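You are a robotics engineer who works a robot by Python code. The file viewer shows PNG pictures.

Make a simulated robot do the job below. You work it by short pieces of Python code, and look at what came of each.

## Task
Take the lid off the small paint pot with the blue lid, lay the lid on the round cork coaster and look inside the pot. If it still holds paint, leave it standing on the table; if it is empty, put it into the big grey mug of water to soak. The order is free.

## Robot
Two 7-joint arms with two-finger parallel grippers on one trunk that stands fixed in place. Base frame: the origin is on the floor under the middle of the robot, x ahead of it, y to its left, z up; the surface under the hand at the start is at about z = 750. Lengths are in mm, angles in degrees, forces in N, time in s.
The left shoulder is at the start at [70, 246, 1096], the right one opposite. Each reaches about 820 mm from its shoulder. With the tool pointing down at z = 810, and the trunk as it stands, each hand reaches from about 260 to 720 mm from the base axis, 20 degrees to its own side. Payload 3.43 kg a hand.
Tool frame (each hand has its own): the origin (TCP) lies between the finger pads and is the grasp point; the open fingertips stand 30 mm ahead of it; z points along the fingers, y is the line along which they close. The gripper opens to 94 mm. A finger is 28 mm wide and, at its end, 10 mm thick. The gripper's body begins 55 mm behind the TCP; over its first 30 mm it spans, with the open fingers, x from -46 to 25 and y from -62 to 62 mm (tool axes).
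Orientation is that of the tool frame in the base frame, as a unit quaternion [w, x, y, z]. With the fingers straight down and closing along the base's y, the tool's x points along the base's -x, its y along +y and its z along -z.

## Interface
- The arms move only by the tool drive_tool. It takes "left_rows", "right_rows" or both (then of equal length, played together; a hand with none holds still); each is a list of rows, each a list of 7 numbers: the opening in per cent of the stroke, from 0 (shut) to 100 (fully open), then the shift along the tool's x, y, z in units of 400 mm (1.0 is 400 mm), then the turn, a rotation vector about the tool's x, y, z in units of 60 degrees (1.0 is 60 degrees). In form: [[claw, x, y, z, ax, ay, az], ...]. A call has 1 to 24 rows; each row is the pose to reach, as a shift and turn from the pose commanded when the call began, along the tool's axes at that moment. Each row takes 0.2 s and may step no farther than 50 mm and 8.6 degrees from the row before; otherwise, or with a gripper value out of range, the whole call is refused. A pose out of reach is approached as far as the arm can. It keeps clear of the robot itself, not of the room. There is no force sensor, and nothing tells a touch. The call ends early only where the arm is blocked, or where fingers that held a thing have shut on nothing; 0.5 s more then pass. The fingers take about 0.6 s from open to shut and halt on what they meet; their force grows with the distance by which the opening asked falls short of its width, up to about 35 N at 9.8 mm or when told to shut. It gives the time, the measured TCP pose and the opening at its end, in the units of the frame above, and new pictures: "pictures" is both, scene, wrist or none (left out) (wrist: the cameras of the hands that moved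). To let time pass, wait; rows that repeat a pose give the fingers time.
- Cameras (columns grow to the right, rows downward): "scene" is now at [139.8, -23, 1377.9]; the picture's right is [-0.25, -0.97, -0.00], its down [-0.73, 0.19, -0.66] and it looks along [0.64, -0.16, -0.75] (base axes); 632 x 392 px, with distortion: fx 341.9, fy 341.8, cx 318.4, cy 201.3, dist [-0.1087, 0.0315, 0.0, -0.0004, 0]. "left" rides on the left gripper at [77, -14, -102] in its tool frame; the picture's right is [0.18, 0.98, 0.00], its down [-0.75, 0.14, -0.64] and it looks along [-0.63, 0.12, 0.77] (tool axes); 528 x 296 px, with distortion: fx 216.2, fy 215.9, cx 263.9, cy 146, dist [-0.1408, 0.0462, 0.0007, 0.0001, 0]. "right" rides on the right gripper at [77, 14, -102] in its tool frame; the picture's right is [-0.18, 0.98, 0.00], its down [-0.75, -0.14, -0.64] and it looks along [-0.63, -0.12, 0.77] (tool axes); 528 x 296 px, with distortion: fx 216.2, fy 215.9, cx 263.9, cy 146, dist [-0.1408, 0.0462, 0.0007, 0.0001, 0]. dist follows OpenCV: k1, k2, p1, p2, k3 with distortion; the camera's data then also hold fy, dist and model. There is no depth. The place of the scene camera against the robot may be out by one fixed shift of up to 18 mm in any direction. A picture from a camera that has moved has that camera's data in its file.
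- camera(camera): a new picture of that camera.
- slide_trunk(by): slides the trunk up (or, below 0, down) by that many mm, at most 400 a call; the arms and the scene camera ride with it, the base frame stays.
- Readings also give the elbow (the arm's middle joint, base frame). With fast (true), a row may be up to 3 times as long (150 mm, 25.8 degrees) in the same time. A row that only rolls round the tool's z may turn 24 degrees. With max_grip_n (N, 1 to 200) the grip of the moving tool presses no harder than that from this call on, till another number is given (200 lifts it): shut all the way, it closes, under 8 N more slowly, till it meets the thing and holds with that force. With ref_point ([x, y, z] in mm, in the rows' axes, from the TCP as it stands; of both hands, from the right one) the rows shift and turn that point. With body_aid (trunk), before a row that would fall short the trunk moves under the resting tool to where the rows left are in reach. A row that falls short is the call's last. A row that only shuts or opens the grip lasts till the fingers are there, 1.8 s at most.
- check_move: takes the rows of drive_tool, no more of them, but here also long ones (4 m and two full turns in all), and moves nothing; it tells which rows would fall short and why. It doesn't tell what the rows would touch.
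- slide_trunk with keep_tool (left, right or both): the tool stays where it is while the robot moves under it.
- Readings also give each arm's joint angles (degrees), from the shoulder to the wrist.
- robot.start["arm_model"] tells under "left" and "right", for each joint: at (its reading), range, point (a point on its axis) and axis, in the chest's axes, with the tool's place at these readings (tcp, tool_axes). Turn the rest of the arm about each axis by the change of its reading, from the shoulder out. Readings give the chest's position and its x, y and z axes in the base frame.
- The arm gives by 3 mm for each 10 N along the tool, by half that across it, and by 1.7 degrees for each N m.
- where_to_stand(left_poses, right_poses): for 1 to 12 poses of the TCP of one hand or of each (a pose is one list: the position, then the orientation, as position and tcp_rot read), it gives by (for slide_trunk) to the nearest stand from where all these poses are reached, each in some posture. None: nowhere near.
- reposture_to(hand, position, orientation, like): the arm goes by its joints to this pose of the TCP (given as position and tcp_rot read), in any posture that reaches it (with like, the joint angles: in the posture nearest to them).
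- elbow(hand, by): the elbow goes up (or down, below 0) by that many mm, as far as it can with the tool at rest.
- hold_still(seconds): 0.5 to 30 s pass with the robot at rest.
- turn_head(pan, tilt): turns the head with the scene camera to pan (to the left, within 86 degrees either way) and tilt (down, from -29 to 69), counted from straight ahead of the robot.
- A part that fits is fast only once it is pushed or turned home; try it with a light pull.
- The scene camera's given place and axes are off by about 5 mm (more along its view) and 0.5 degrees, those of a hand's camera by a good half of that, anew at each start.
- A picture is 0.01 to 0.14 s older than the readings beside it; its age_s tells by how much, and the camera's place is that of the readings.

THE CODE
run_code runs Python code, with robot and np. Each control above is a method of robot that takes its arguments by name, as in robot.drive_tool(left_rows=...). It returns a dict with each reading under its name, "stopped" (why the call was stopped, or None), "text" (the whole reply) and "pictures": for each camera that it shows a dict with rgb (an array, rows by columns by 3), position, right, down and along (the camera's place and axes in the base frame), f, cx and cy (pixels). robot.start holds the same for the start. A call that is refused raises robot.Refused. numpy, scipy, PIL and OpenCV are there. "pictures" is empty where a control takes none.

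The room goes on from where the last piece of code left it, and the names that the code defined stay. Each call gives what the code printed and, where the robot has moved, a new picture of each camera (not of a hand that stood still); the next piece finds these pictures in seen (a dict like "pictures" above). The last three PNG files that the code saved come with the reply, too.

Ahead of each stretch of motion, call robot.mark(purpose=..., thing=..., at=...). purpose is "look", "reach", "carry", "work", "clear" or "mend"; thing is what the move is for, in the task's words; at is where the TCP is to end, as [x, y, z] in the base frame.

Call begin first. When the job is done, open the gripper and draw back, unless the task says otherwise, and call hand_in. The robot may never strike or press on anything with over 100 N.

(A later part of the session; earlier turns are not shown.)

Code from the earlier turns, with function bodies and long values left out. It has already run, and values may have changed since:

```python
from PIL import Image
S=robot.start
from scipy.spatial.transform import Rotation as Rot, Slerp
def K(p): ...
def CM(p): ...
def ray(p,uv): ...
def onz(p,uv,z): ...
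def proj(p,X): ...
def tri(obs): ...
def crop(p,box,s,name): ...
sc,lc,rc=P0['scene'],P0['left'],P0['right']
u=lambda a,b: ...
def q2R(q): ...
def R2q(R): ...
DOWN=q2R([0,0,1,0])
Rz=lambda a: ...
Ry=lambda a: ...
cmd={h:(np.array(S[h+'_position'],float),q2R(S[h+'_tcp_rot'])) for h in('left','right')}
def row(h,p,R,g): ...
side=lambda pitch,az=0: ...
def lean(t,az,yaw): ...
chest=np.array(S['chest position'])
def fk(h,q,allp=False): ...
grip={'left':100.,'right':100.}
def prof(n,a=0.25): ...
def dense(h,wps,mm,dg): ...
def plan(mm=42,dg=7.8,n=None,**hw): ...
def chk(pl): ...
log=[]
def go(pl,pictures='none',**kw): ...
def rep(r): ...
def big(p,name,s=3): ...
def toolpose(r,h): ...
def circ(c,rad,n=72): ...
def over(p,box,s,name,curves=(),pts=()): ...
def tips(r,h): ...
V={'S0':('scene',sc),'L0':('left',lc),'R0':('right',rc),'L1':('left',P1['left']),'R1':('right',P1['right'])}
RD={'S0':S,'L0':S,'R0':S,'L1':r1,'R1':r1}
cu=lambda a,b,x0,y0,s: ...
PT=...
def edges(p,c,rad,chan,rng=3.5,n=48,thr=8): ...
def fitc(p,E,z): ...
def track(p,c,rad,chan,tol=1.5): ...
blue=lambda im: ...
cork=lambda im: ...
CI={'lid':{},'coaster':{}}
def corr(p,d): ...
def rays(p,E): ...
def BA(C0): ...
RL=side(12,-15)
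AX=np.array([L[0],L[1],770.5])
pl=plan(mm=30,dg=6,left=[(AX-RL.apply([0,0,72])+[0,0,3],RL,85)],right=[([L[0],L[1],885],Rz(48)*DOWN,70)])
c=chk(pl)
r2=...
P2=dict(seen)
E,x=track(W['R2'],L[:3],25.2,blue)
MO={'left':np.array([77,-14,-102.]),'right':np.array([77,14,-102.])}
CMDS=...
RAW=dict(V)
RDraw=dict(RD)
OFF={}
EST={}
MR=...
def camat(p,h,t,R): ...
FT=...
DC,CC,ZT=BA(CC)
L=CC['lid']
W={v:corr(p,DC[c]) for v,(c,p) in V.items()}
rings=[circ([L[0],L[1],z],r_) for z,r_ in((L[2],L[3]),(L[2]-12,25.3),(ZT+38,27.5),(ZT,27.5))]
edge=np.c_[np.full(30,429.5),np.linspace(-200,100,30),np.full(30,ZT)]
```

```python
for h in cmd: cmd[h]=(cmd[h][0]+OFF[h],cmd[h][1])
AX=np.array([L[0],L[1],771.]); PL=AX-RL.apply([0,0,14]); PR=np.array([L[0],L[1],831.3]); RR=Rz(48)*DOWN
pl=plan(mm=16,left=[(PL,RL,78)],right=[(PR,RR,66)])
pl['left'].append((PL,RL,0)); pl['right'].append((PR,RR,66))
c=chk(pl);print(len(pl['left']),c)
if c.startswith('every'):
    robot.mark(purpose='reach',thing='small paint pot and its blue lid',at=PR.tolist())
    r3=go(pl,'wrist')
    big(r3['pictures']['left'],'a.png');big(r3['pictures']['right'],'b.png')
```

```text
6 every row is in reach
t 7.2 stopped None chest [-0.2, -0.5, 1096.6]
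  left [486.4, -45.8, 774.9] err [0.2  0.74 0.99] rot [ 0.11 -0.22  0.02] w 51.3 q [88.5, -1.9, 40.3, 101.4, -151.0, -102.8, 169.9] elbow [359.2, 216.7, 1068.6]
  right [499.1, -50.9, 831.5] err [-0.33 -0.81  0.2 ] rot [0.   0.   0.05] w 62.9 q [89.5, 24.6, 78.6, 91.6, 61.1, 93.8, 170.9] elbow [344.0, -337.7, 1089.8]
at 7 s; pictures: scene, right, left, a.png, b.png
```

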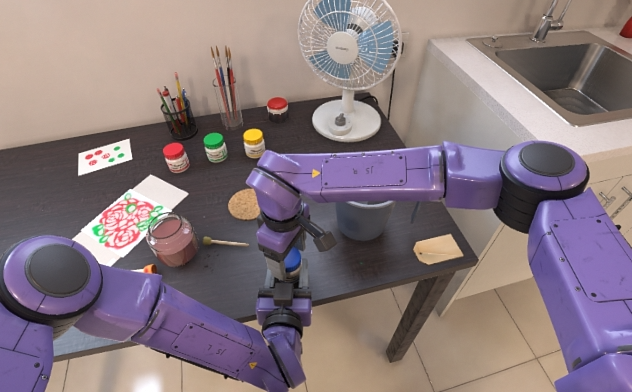

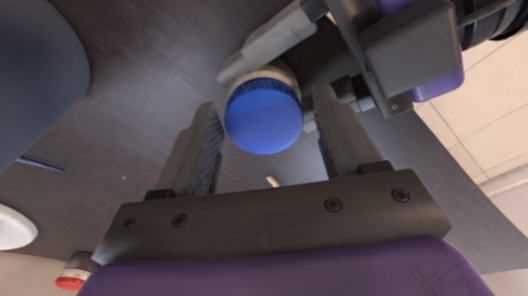

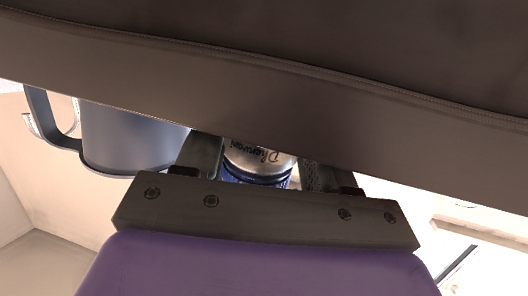

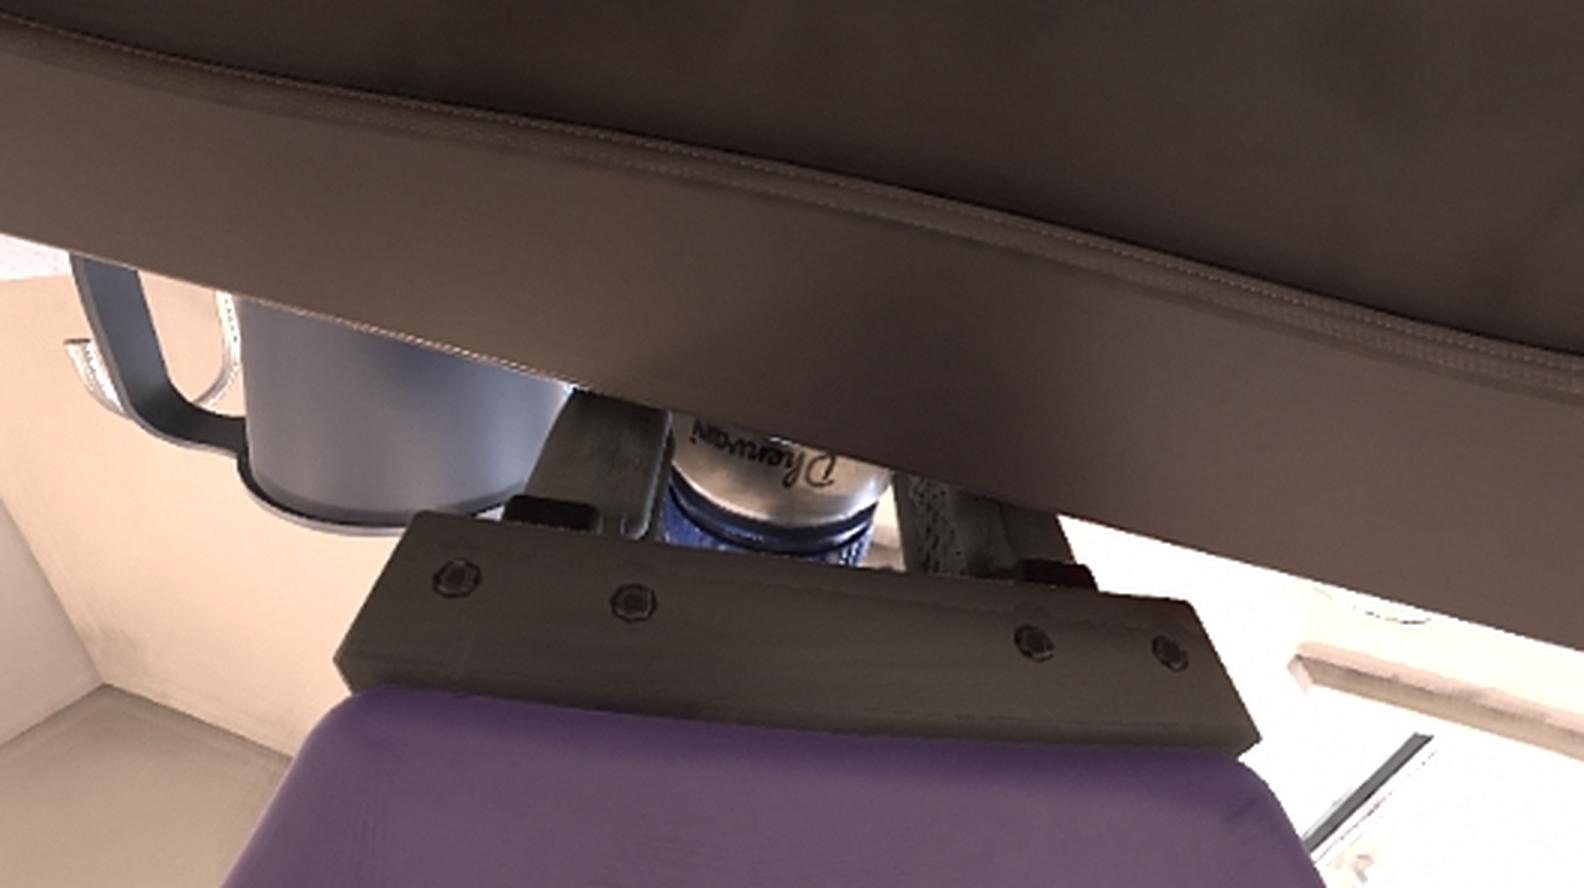

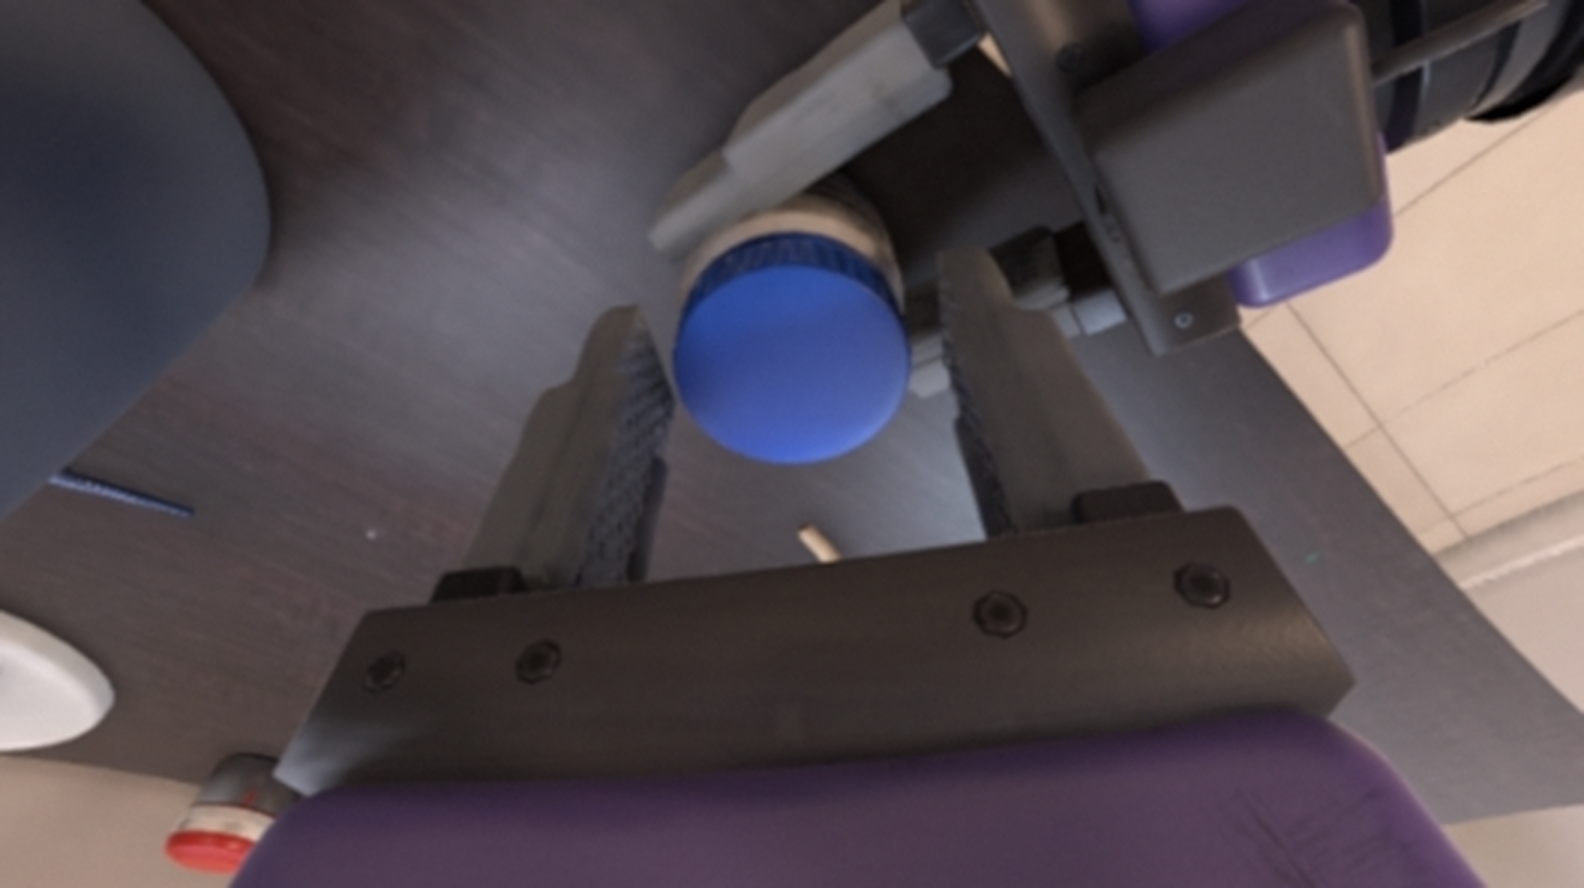

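```python
P3=dict(seen)
def cam(p,h): return corr(camat(p,h,*cmd[h]),DC[h])
c3=cam(P3['right'],'right')
E,x=track(c3,L[:3],25.2,blue);print(len(E),x,'tcp',cmd['right'][0])
over(c3,(190,40,350,180),8,'a.png',[circ([x[0],x[1],L[2]],x[2]),circ([x[0],x[1],L[2]-12],25.4)],[cmd['right'][1].apply([[a,b*32,29.5] for a in(-13.7,0,13.7) for b in(-1,1)])+cmd['right'][0]])
pl={'right':[(PR+[0,0,a/120],Rz(a)*RR,0) for a in range(20,361,20)]}
def rollrows(angs,dz,g=0): return [[g,0,0,-z/400,0,0,-a/60] for a,z in zip(angs,dz)]
A=np.arange(20,401,20.)
print(robot.check_move(right_rows=rollrows(A.tolist(),(A/120).tolist()))['text'])
```

```text
48 [503.18 -48.53  25.25] tcp [499.43 -50.09 831.3 ]
right hand would fall short: row 18, 19, 20 (row 18: joint 7 at its end (1 is at the shoulder); short by 2.0 mm and 11.0 degrees; another posture of the arm reaches the last pose; with body_aid the robot looks for a place from which the rows are in reach)
at 7 s; pictures: scene, a.png
```

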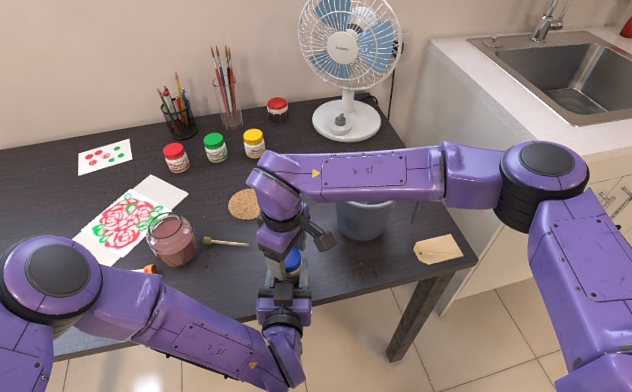

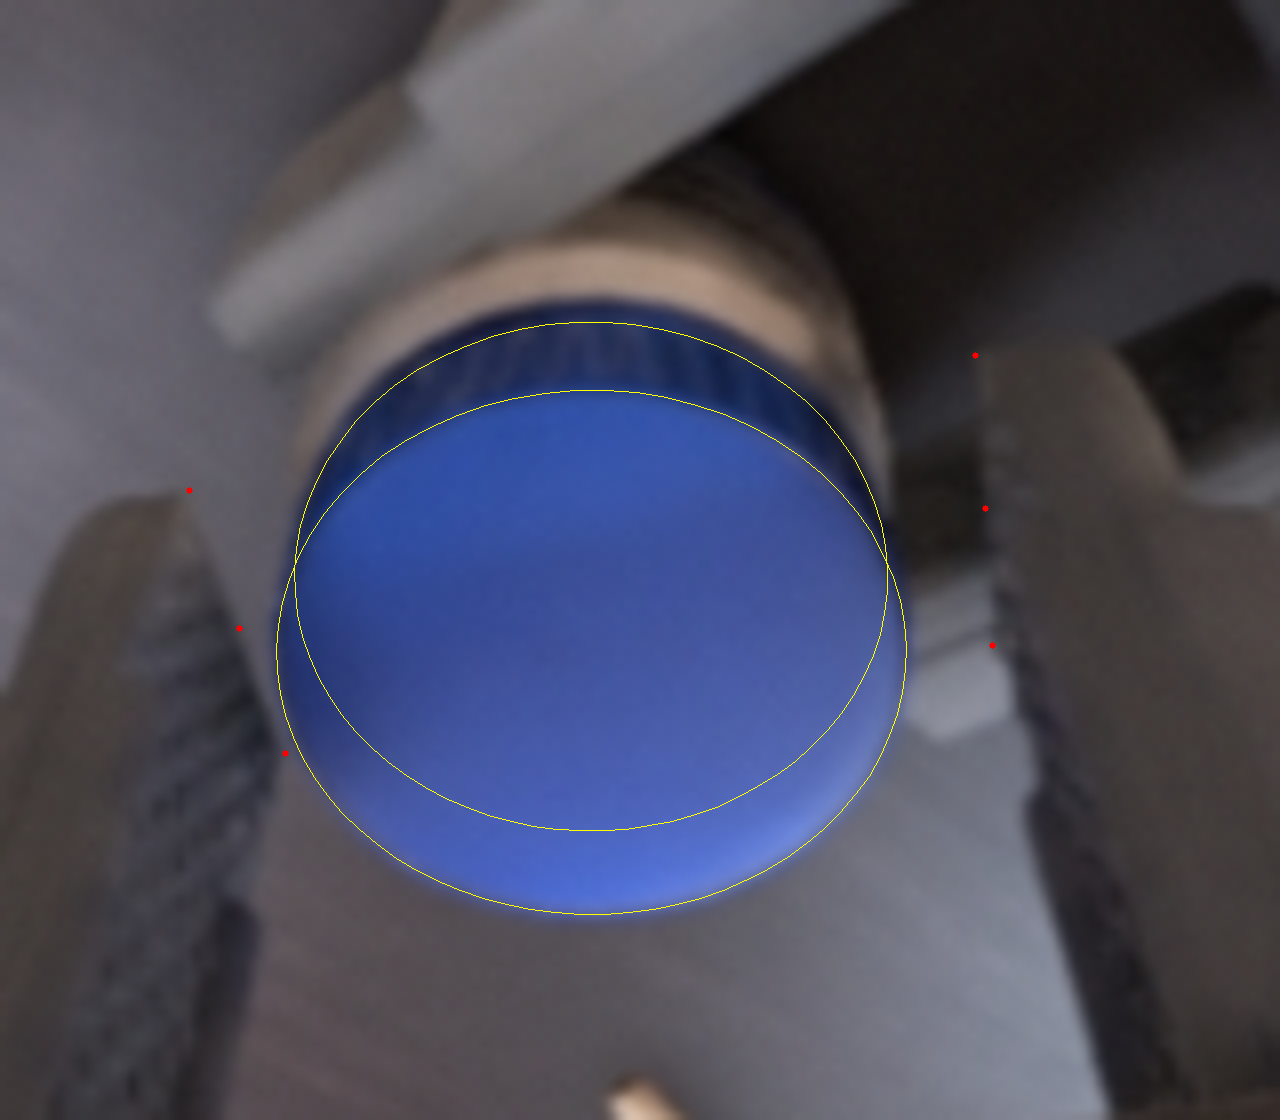

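```python
cl3=cam(P3['left'],'left'); cs3=corr(sc,DC['scene']); cs3['rgb']=P3['scene']['rgb']
rings=[circ([L[0],L[1],z],r_) for z,r_ in((L[2],L[3]),(L[2]-12,25.3),(ZT+38,27.2))]
over(cl3,(205,120,320,200),12,'a.png',rings)
over(cs3,(260,235,320,295),14,'b.png',rings[:1])
for n,uv in(('speck',u(372,534)),('g2',u(1311,558)),('dab',u(804,530))):
    X=tri([(W[v],q) for v,q in PT[n][1].items()])[0]; print(n,X,proj(c3,X)[0]-uv, onz(c3,uv,X[2])-X)
g=dict(c3); g['rgb']=(255*(c3['rgb']/255.)**.55).astype(np.uint8)
over(g,(200,40,330,165),9,'c.png',[circ([x[0],x[1],z],r_) for z,r_ in((L[2],L[3]),(ZT+38,27.2),(ZT+2,27.2))])
```

```text
speck [ 711.61 -117.91  749.54] [ 0.71 -0.82] [ 2.38 -0.41  0.  ]
g2 [467.49 231.33 750.45] [ 0.76 -0.85] [1.55 1.   0.  ]
dab [590.41  24.79 754.01] [ 0.19 -0.5 ] [0.83 0.37 0.  ]
at 7 s; pictures: a.png, b.png, c.png
```

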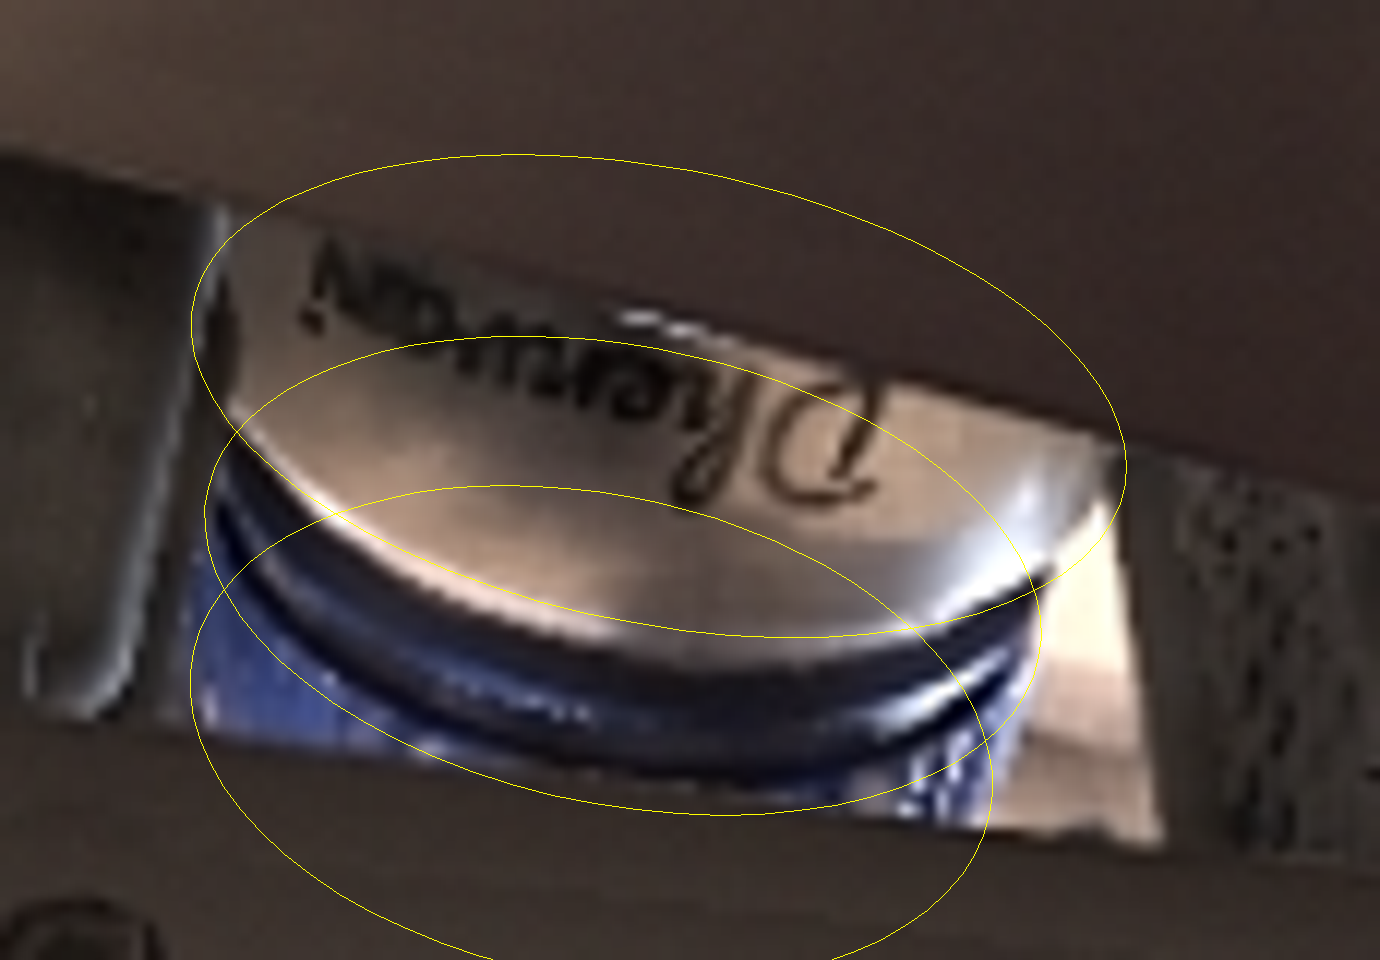

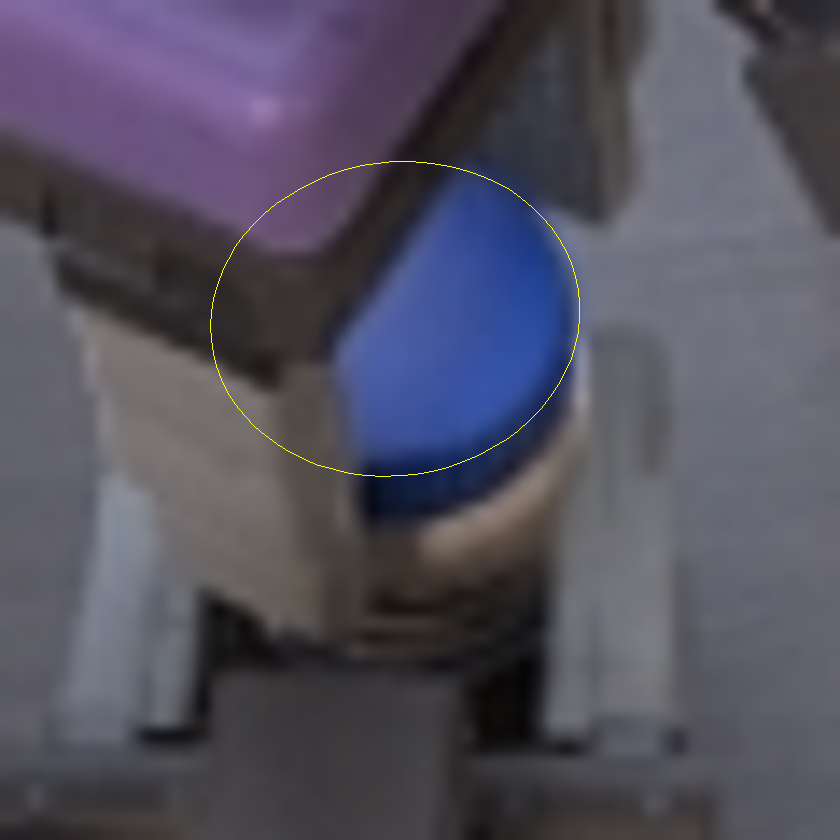

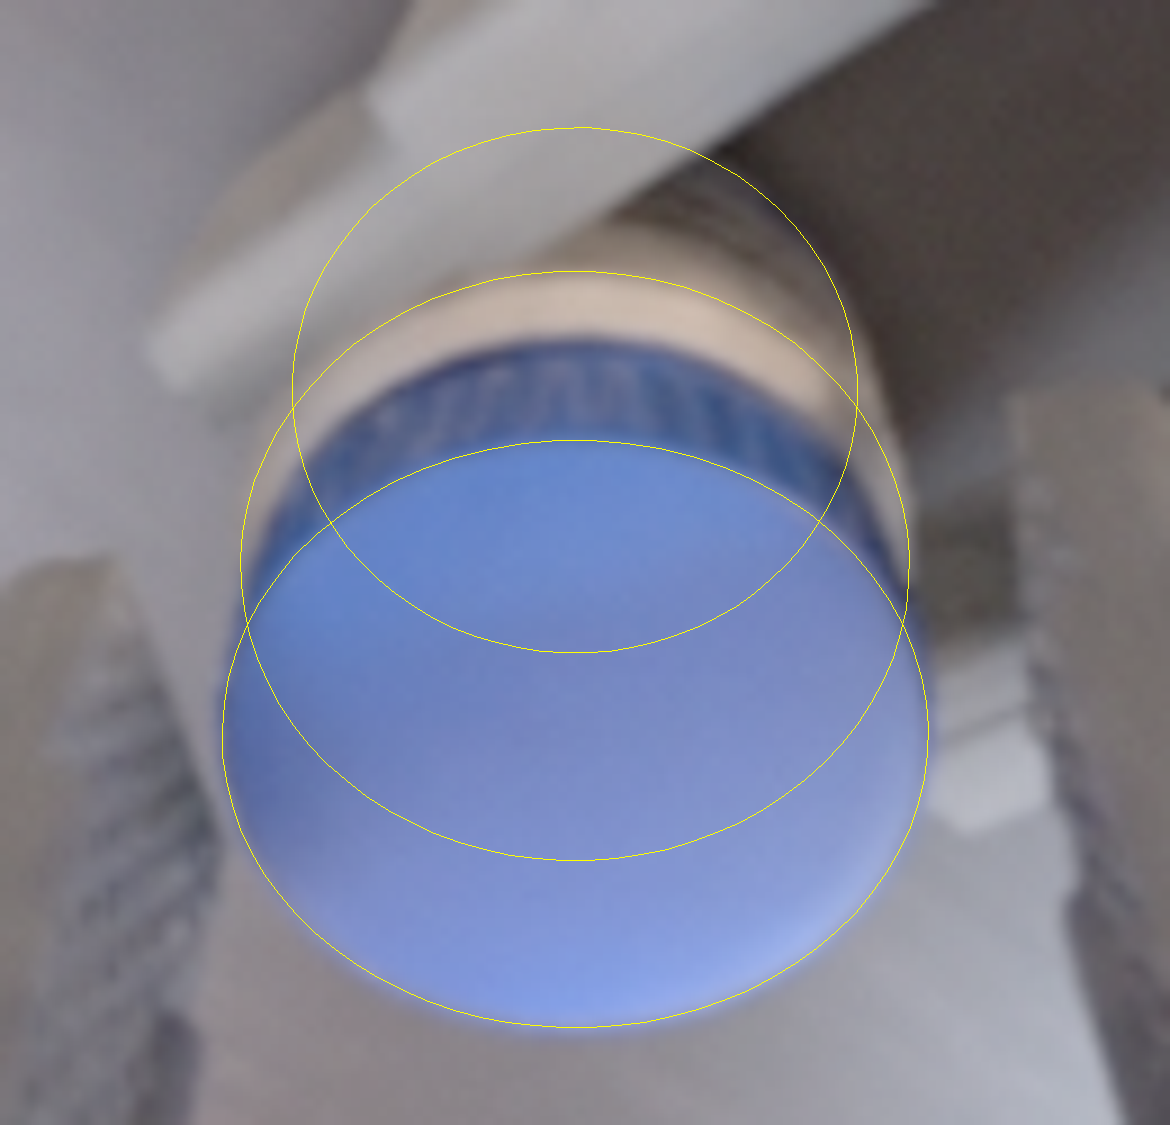

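```python
PR=np.array([502.7,-48.9,831.3])
A=np.cumsum([5,10,16]+[22]*13+[15,7]); print(A[-1])
pl={'right':[(PR,RR,60),(PR,RR,0)]+[(PR+[0,0,3.2*a/340],Rz(a)*RR,0) for a in A]}
rows=[row('right',*w) for w in pl['right']]
for rw,a in zip(rows[2:],A): rw[4:]=[0.,0.,float(-a/60)]
print(robot.check_move(right_rows=rows)['text'])
robot.mark(purpose='work',thing='blue lid',at=pl['right'][-1][0].tolist())
r4=robot.drive_tool(right_rows=rows)
cmd['right']=pl['right'][-1][:2]; grip['right']=0; log.append(r4); rep(r4); print(r4['text'])
big(robot.camera(camera='left')['pictures']['left'],'a.png');big(robot.camera(camera='right')['pictures']['right'],'b.png')
```

```text
339
every row is in reach
t 11.9 stopped None chest [-0.2, -0.6, 1096.6]
  left [486.9, -45.4, 775.0] err [0.7  1.14 1.09] rot [-0.02 -0.13  0.21] w 51.3 q [88.5, -1.8, 40.4, 101.3, -150.9, -102.7, 169.9] elbow [355.5, 218.1, 1068.3]
  right [501.4, -51.2, 833.7] err [-1.3  -2.3  -0.79] rot [-0.39  0.14  0.18] w 49.3 q [105.3, 18.7, 59.6, 91.1, 83.7, 77.2, -163.8] elbow [348.0, -316.6, 1159.2]
time_s: 11.9
left_position: [486.9, -45.4, 775.0]
left_tcp_rot: [0.625, 0.1, 0.77, -0.081]
left_gripper_width: 51.3
left_joint angles: [88.5, -1.8, 40.4, 101.3, -150.9, -102.7, 169.9]
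left_elbow: [355.5, 218.1, 1068.3]
right_position: [501.4, -51.2, 833.7]
right_tcp_rot: [-0.002, -0.235, 0.972, -0.003]
right_gripper_width: 49.3
right_joint angles: [105.3, 18.7, 59.6, 91.1, 83.7, 77.2, -163.8]
right_elbow: [348.0, -316.6, 1159.2]
right joints allow a turn about the tool's z of: [340.0, 0.0]
trunk travel left (down, up): [-676.0, 164.0]
chest position: [-0.2, -0.6, 1096.6]
chest axes: [[1.0, 0.0, -0.0001], [0.0, 1.0, 0.0], [0.0001, 0.0, 1.0]]
head pan, tilt: [-14.3, 48.7]
at 12 s; pictures: scene, right, a.png, b.png
```

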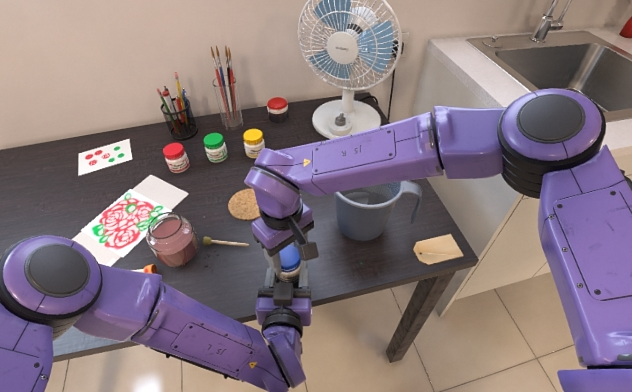

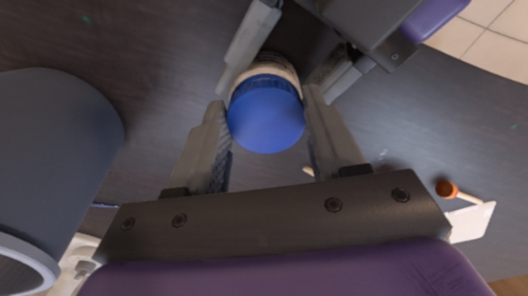

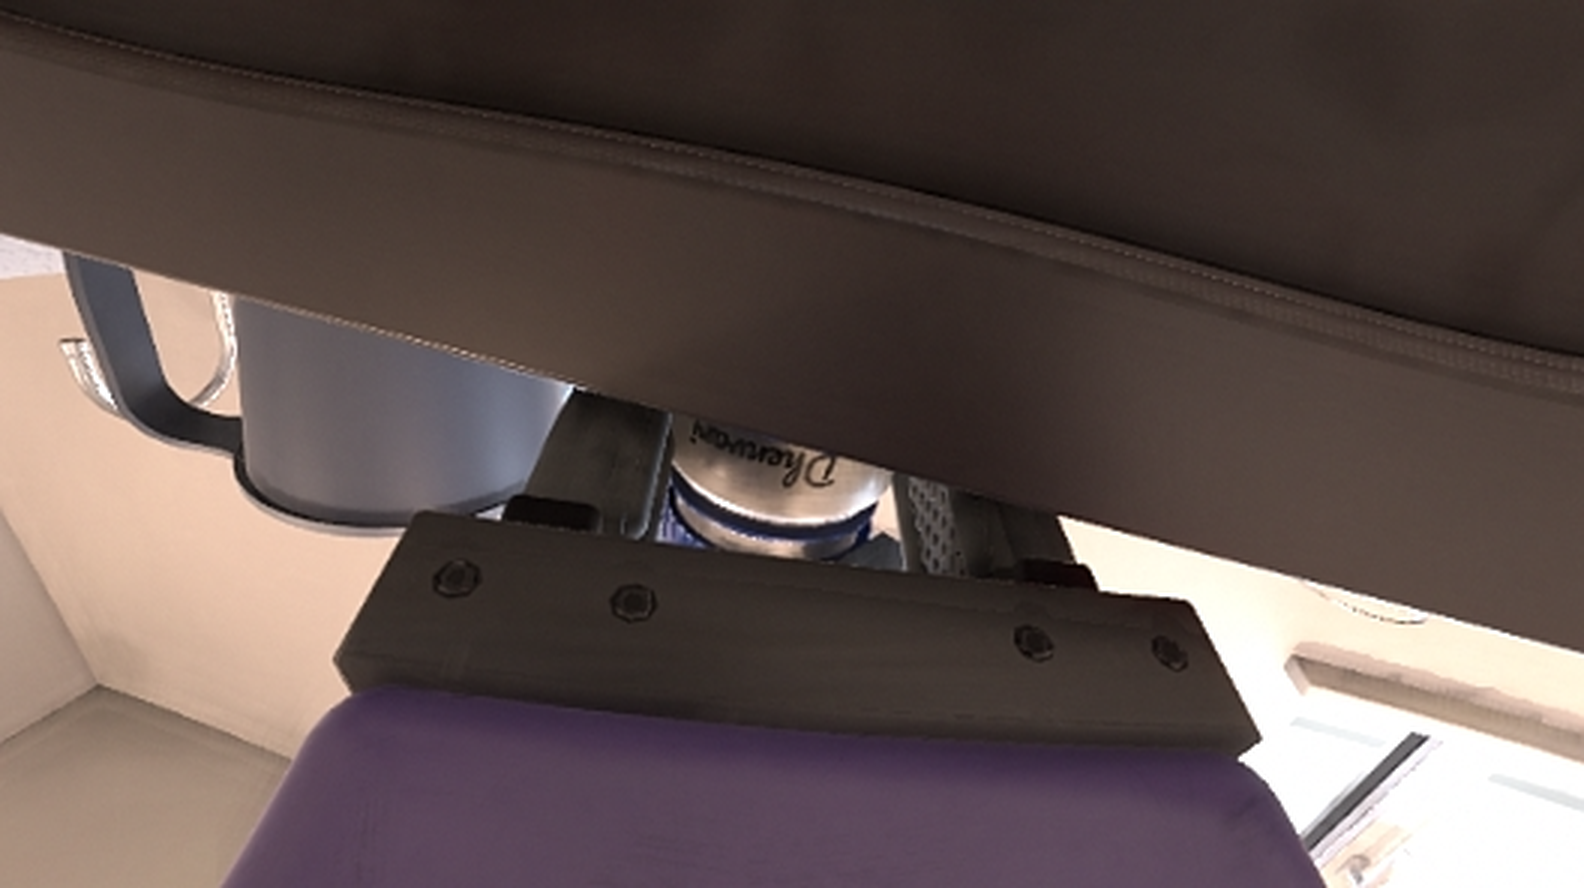

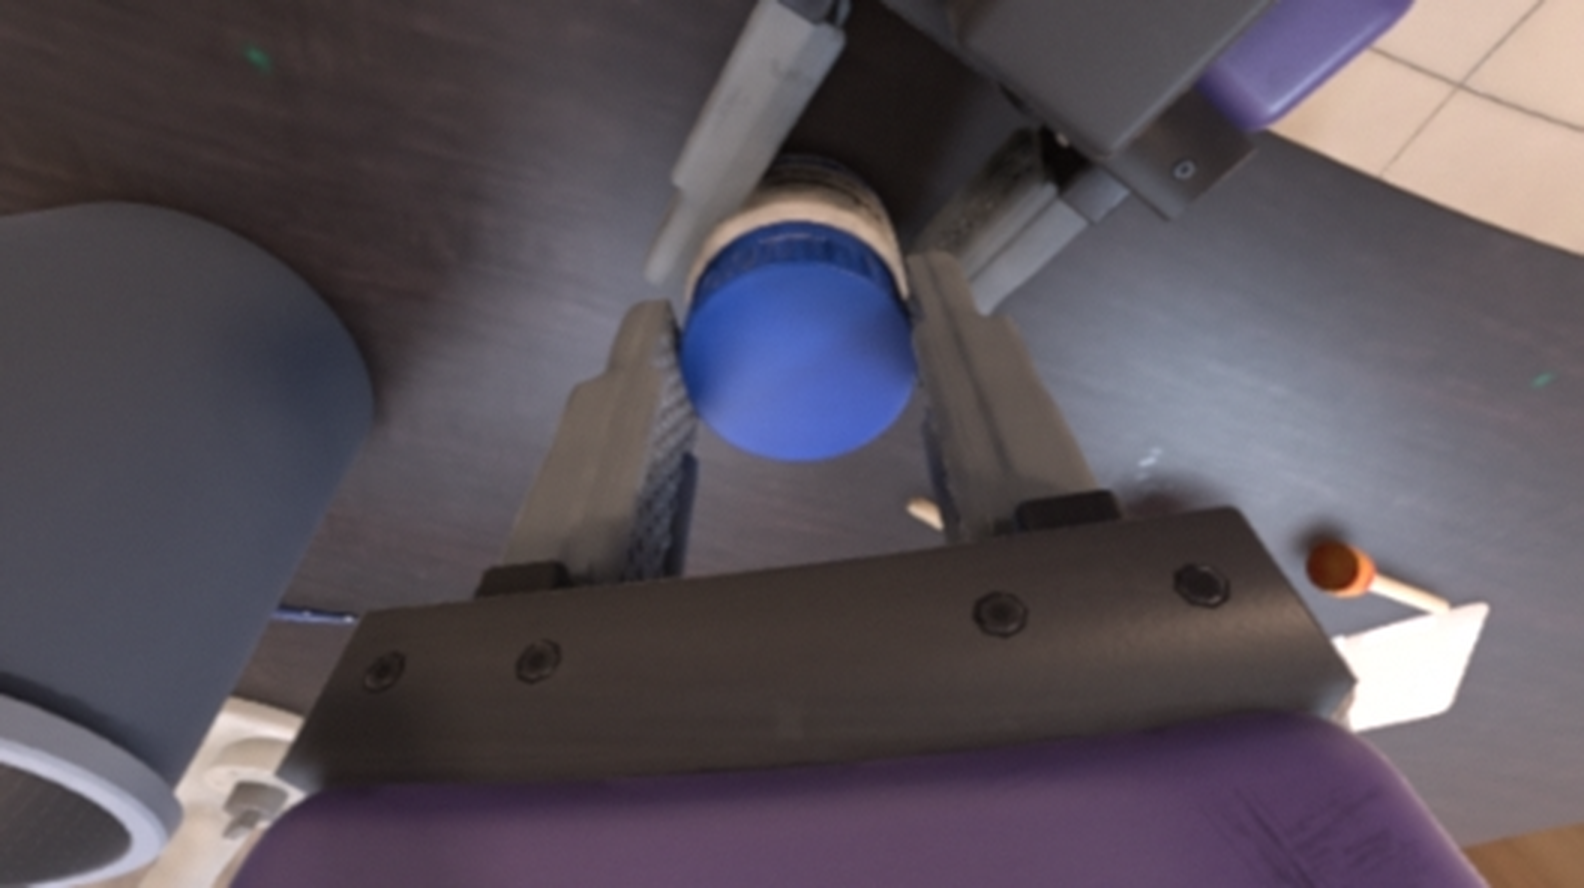

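```python
P4={h:robot.camera(camera=h)['pictures'][h] for h in('left','right','scene')}
p,R=cmd['right']
robot.mark(purpose='work',thing='blue lid',at=(p+[0,0,4]).tolist())
r5=go({'right':[(p+[0,0,2],R,0),(p+[0,0,4],R,0)]})
P5={h:robot.camera(camera=h)['pictures'][h] for h in('left','right','scene')}
def pair(a,b,box,s,name):
    A_=np.array(crop(a,box,s,name));B_=np.array(crop(b,box,s,name));Image.fromarray(np.hstack([A_,B_])).save(name)
pair(P4['left'],P5['left'],(205,120,320,200),7,'a.png');pair(P4['right'],P5['right'],(200,40,330,165),7,'b.png');pair(P4['scene'],P5['scene'],(260,235,320,295),12,'c.png')
```

```text
t 12.7 stopped None chest [-0.2, -0.5, 1096.6]
  left [486.8, -45.7, 775.0] err [0.6  0.84 1.09] rot [-0.02 -0.13  0.21] w 51.3 q [88.5, -1.8, 40.4, 101.3, -150.9, -102.7, 169.9] elbow [355.5, 218.1, 1068.3]
  right [503.2, -48.8, 836.2] err [ 0.5   0.1  -2.29] rot [-0.39  0.14  0.18] w 49.3 q [105.7, 18.8, 59.7, 91.2, 83.9, 77.5, -163.9] elbow [346.9, -314.2, 1158.5]
at 13 s; pictures: scene, right, a.png, b.png, c.png
```

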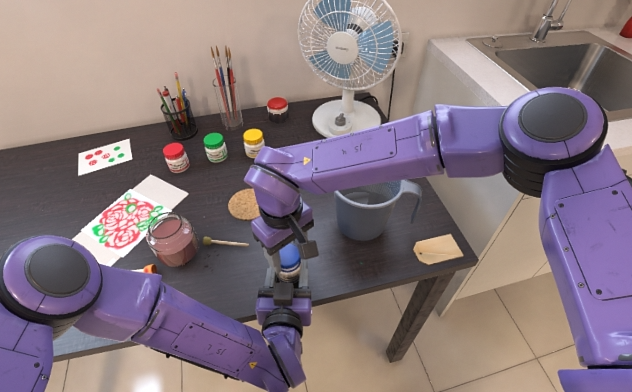

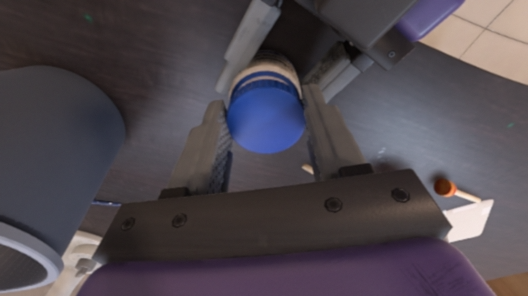

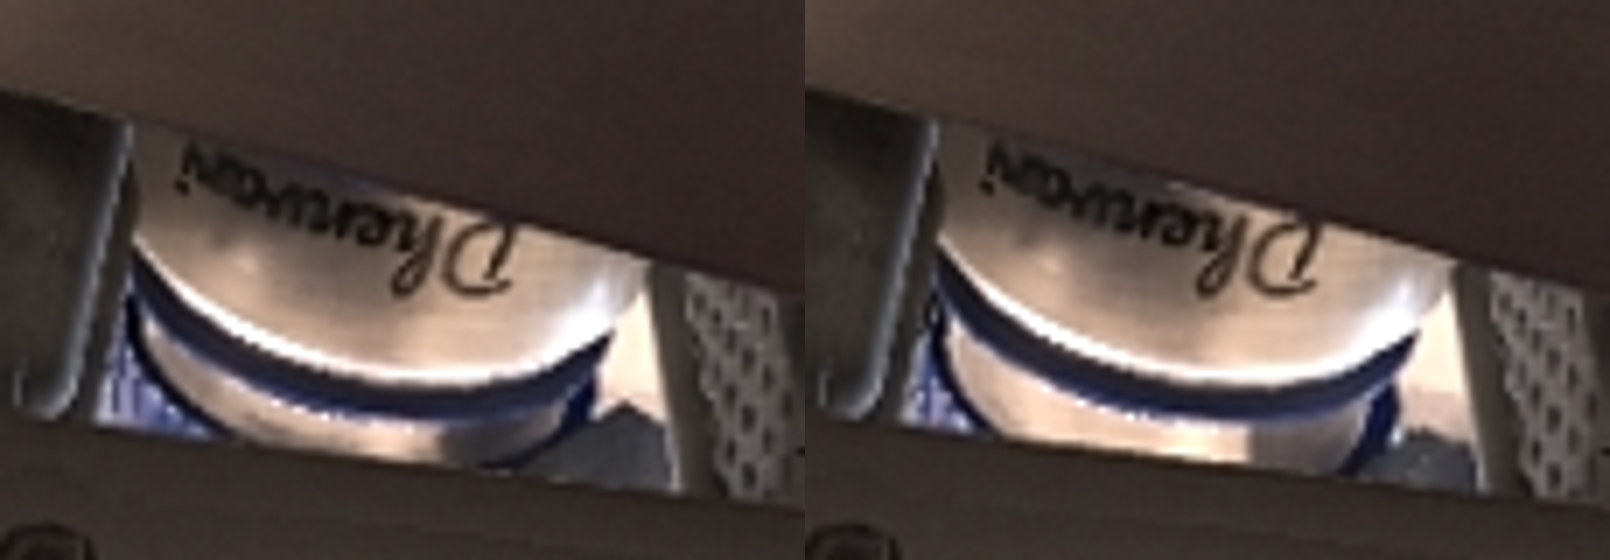

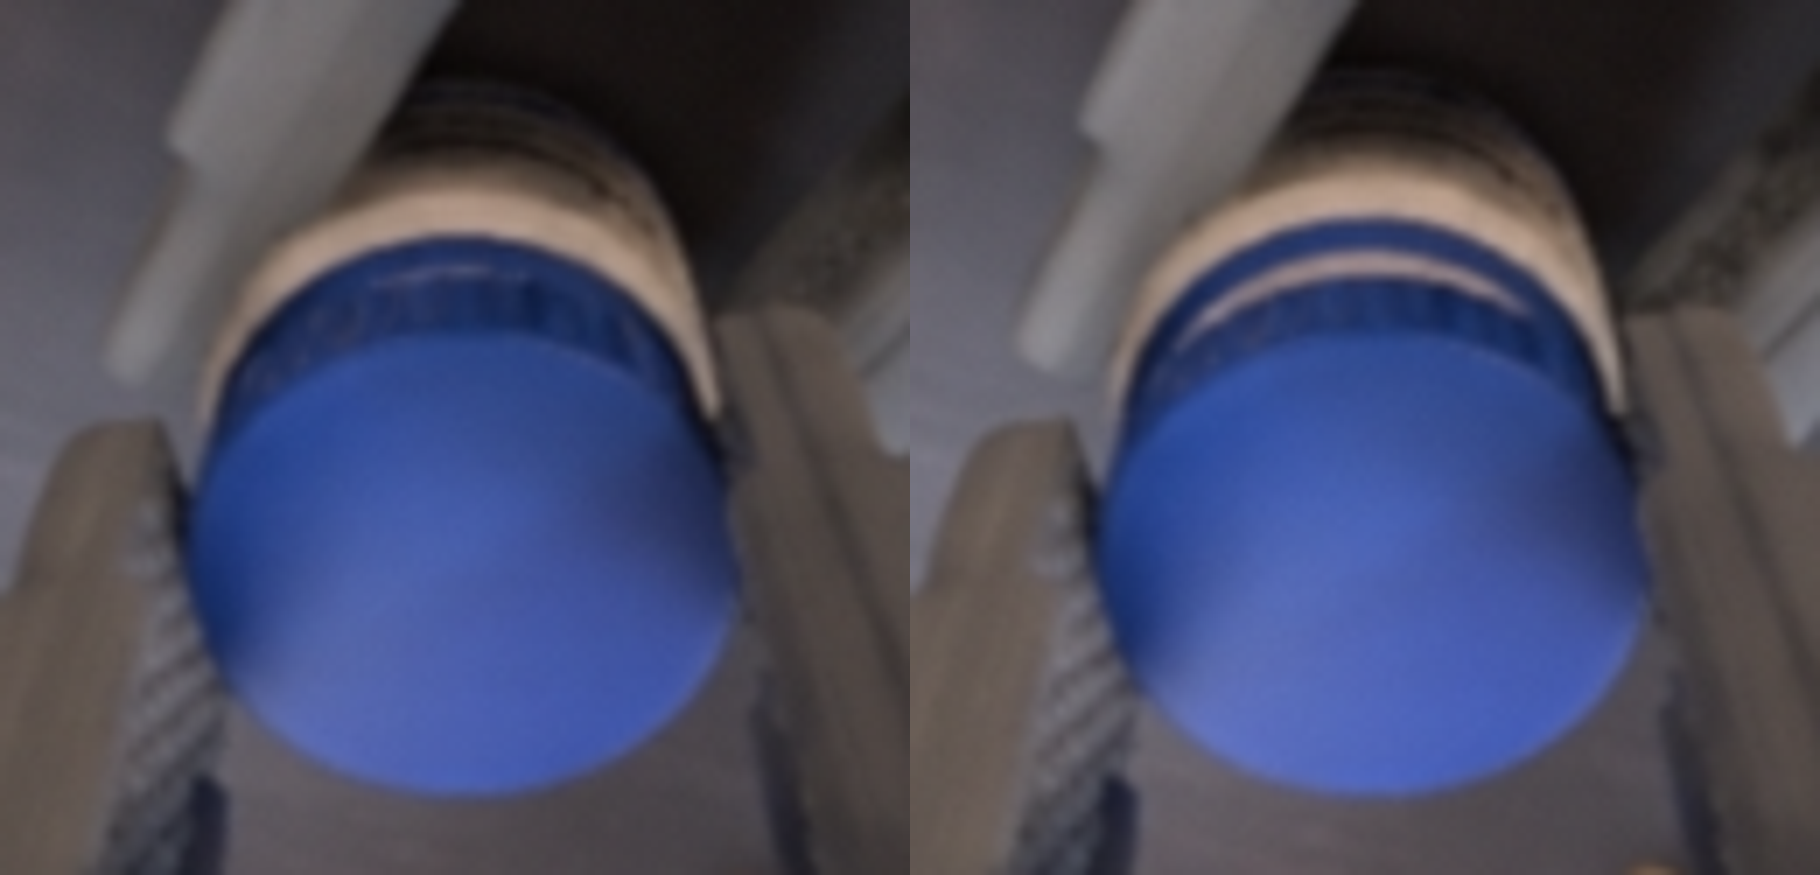

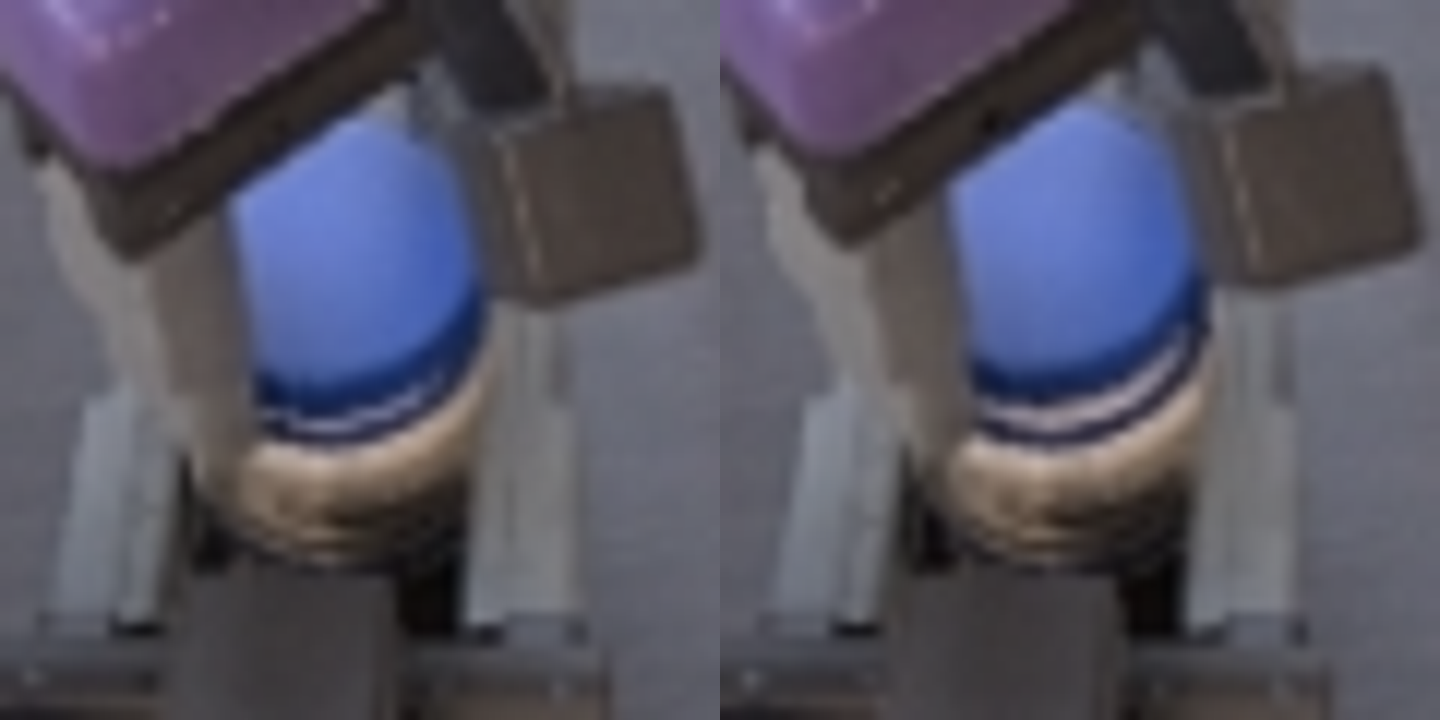

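```python
p,R=cmd['right']
pl=plan(mm=16,right=[(p+[0,0,22],R,0),(p+[8,3,62],R,0)])
print(len(pl['right']),chk(pl))
robot.mark(purpose='carry',thing='blue lid',at=[692,3,790])
r6=go(pl)
P6={h:robot.camera(camera=h)['pictures'][h] for h in('right','scene')}
crop(P6['right'],(200,20,330,165),8,'b.png');crop(P6['scene'],(260,235,320,295),14,'c.png')
for t in (15,17,18,20,22):
  for yaw in (27,):
    Rt=lean(t,yaw,yaw); pt=np.array([700,6,760.])-Rt.apply([0,0,30.5])
    print(t,yaw,pt,chk(plan(right=[(pt+[-12,-4,40],Rt,0),(pt,Rt,0)])))
```

```text
6 every row is in reach
t 14.4 stopped None chest [-0.2, -0.6, 1096.6]
  left [486.0, -46.3, 774.9] err [-0.2   0.24  0.99] rot [-0.01 -0.46 -0.04] w 51.3 q [88.5, -1.9, 40.4, 101.4, -150.9, -102.9, 169.8] elbow [355.9, 215.7, 1066.2]
  right [512.0, -45.6, 901.6] err [1.3  0.3  1.11] rot [-0.08 -0.14 -0.29] w 49.3 q [111.7, 19.0, 62.4, 90.0, 87.2, 84.4, -168.9] elbow [337.5, -317.2, 1188.4]
15 27 [692.97   2.42 789.46] right hand would fall short: row 2, 3, 4, 5, 6, 7, 8 (row 2: joint 7 at its end (1 is at the shoulder); short by 5.0 mm and 0.0 degrees; the last pose is in reach with the trunk moved by -50.0 mm; with body_aid the robot looks for a place from which the rows are in reach)
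17 27 [692.05   1.95 789.17] right hand would fall short: row 3, 4, 5, 6, 7, 8 (row 3: joint 7 at its end (1 is at the shoulder); short by 40.0 mm and 3.0 degrees; another posture of the arm reaches the last pose; with body_aid the robot looks for a place from which the rows are in reach)
18 27 [691.6    1.72 789.01] right hand would fall short: row 3, 4, 5, 6, 7, 8 (row 3: joint 7 at its end (1 is at the shoulder); short by 40.0 mm and 3.0 degrees; another posture of the arm reaches the last pose; with body_aid the robot looks for a place from which the rows are in reach)
20 27 [690.71   1.26 788.66] right hand would fall short: row 3, 4, 5, 6, 7, 8 (row 3: joint 7 at its end (1 is at the shoulder); short by 35.0 mm and 3.0 degrees; another posture of the arm reaches the last pose; with body_aid the robot looks for a place from which the rows are in reach)
22 27 [689.82   0.81 788.28] right hand would fall short: row 3, 4, 5, 6, 7, 8 (row 3: joint 7 at its end (1 is at the shoulder); short by 28.0 mm and 3.0 degrees; another posture of the arm reaches the last pose; with body_aid the robot looks for a place from which the rows are in reach)
at 14 s; pictures: scene, right, b.png, c.png
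```

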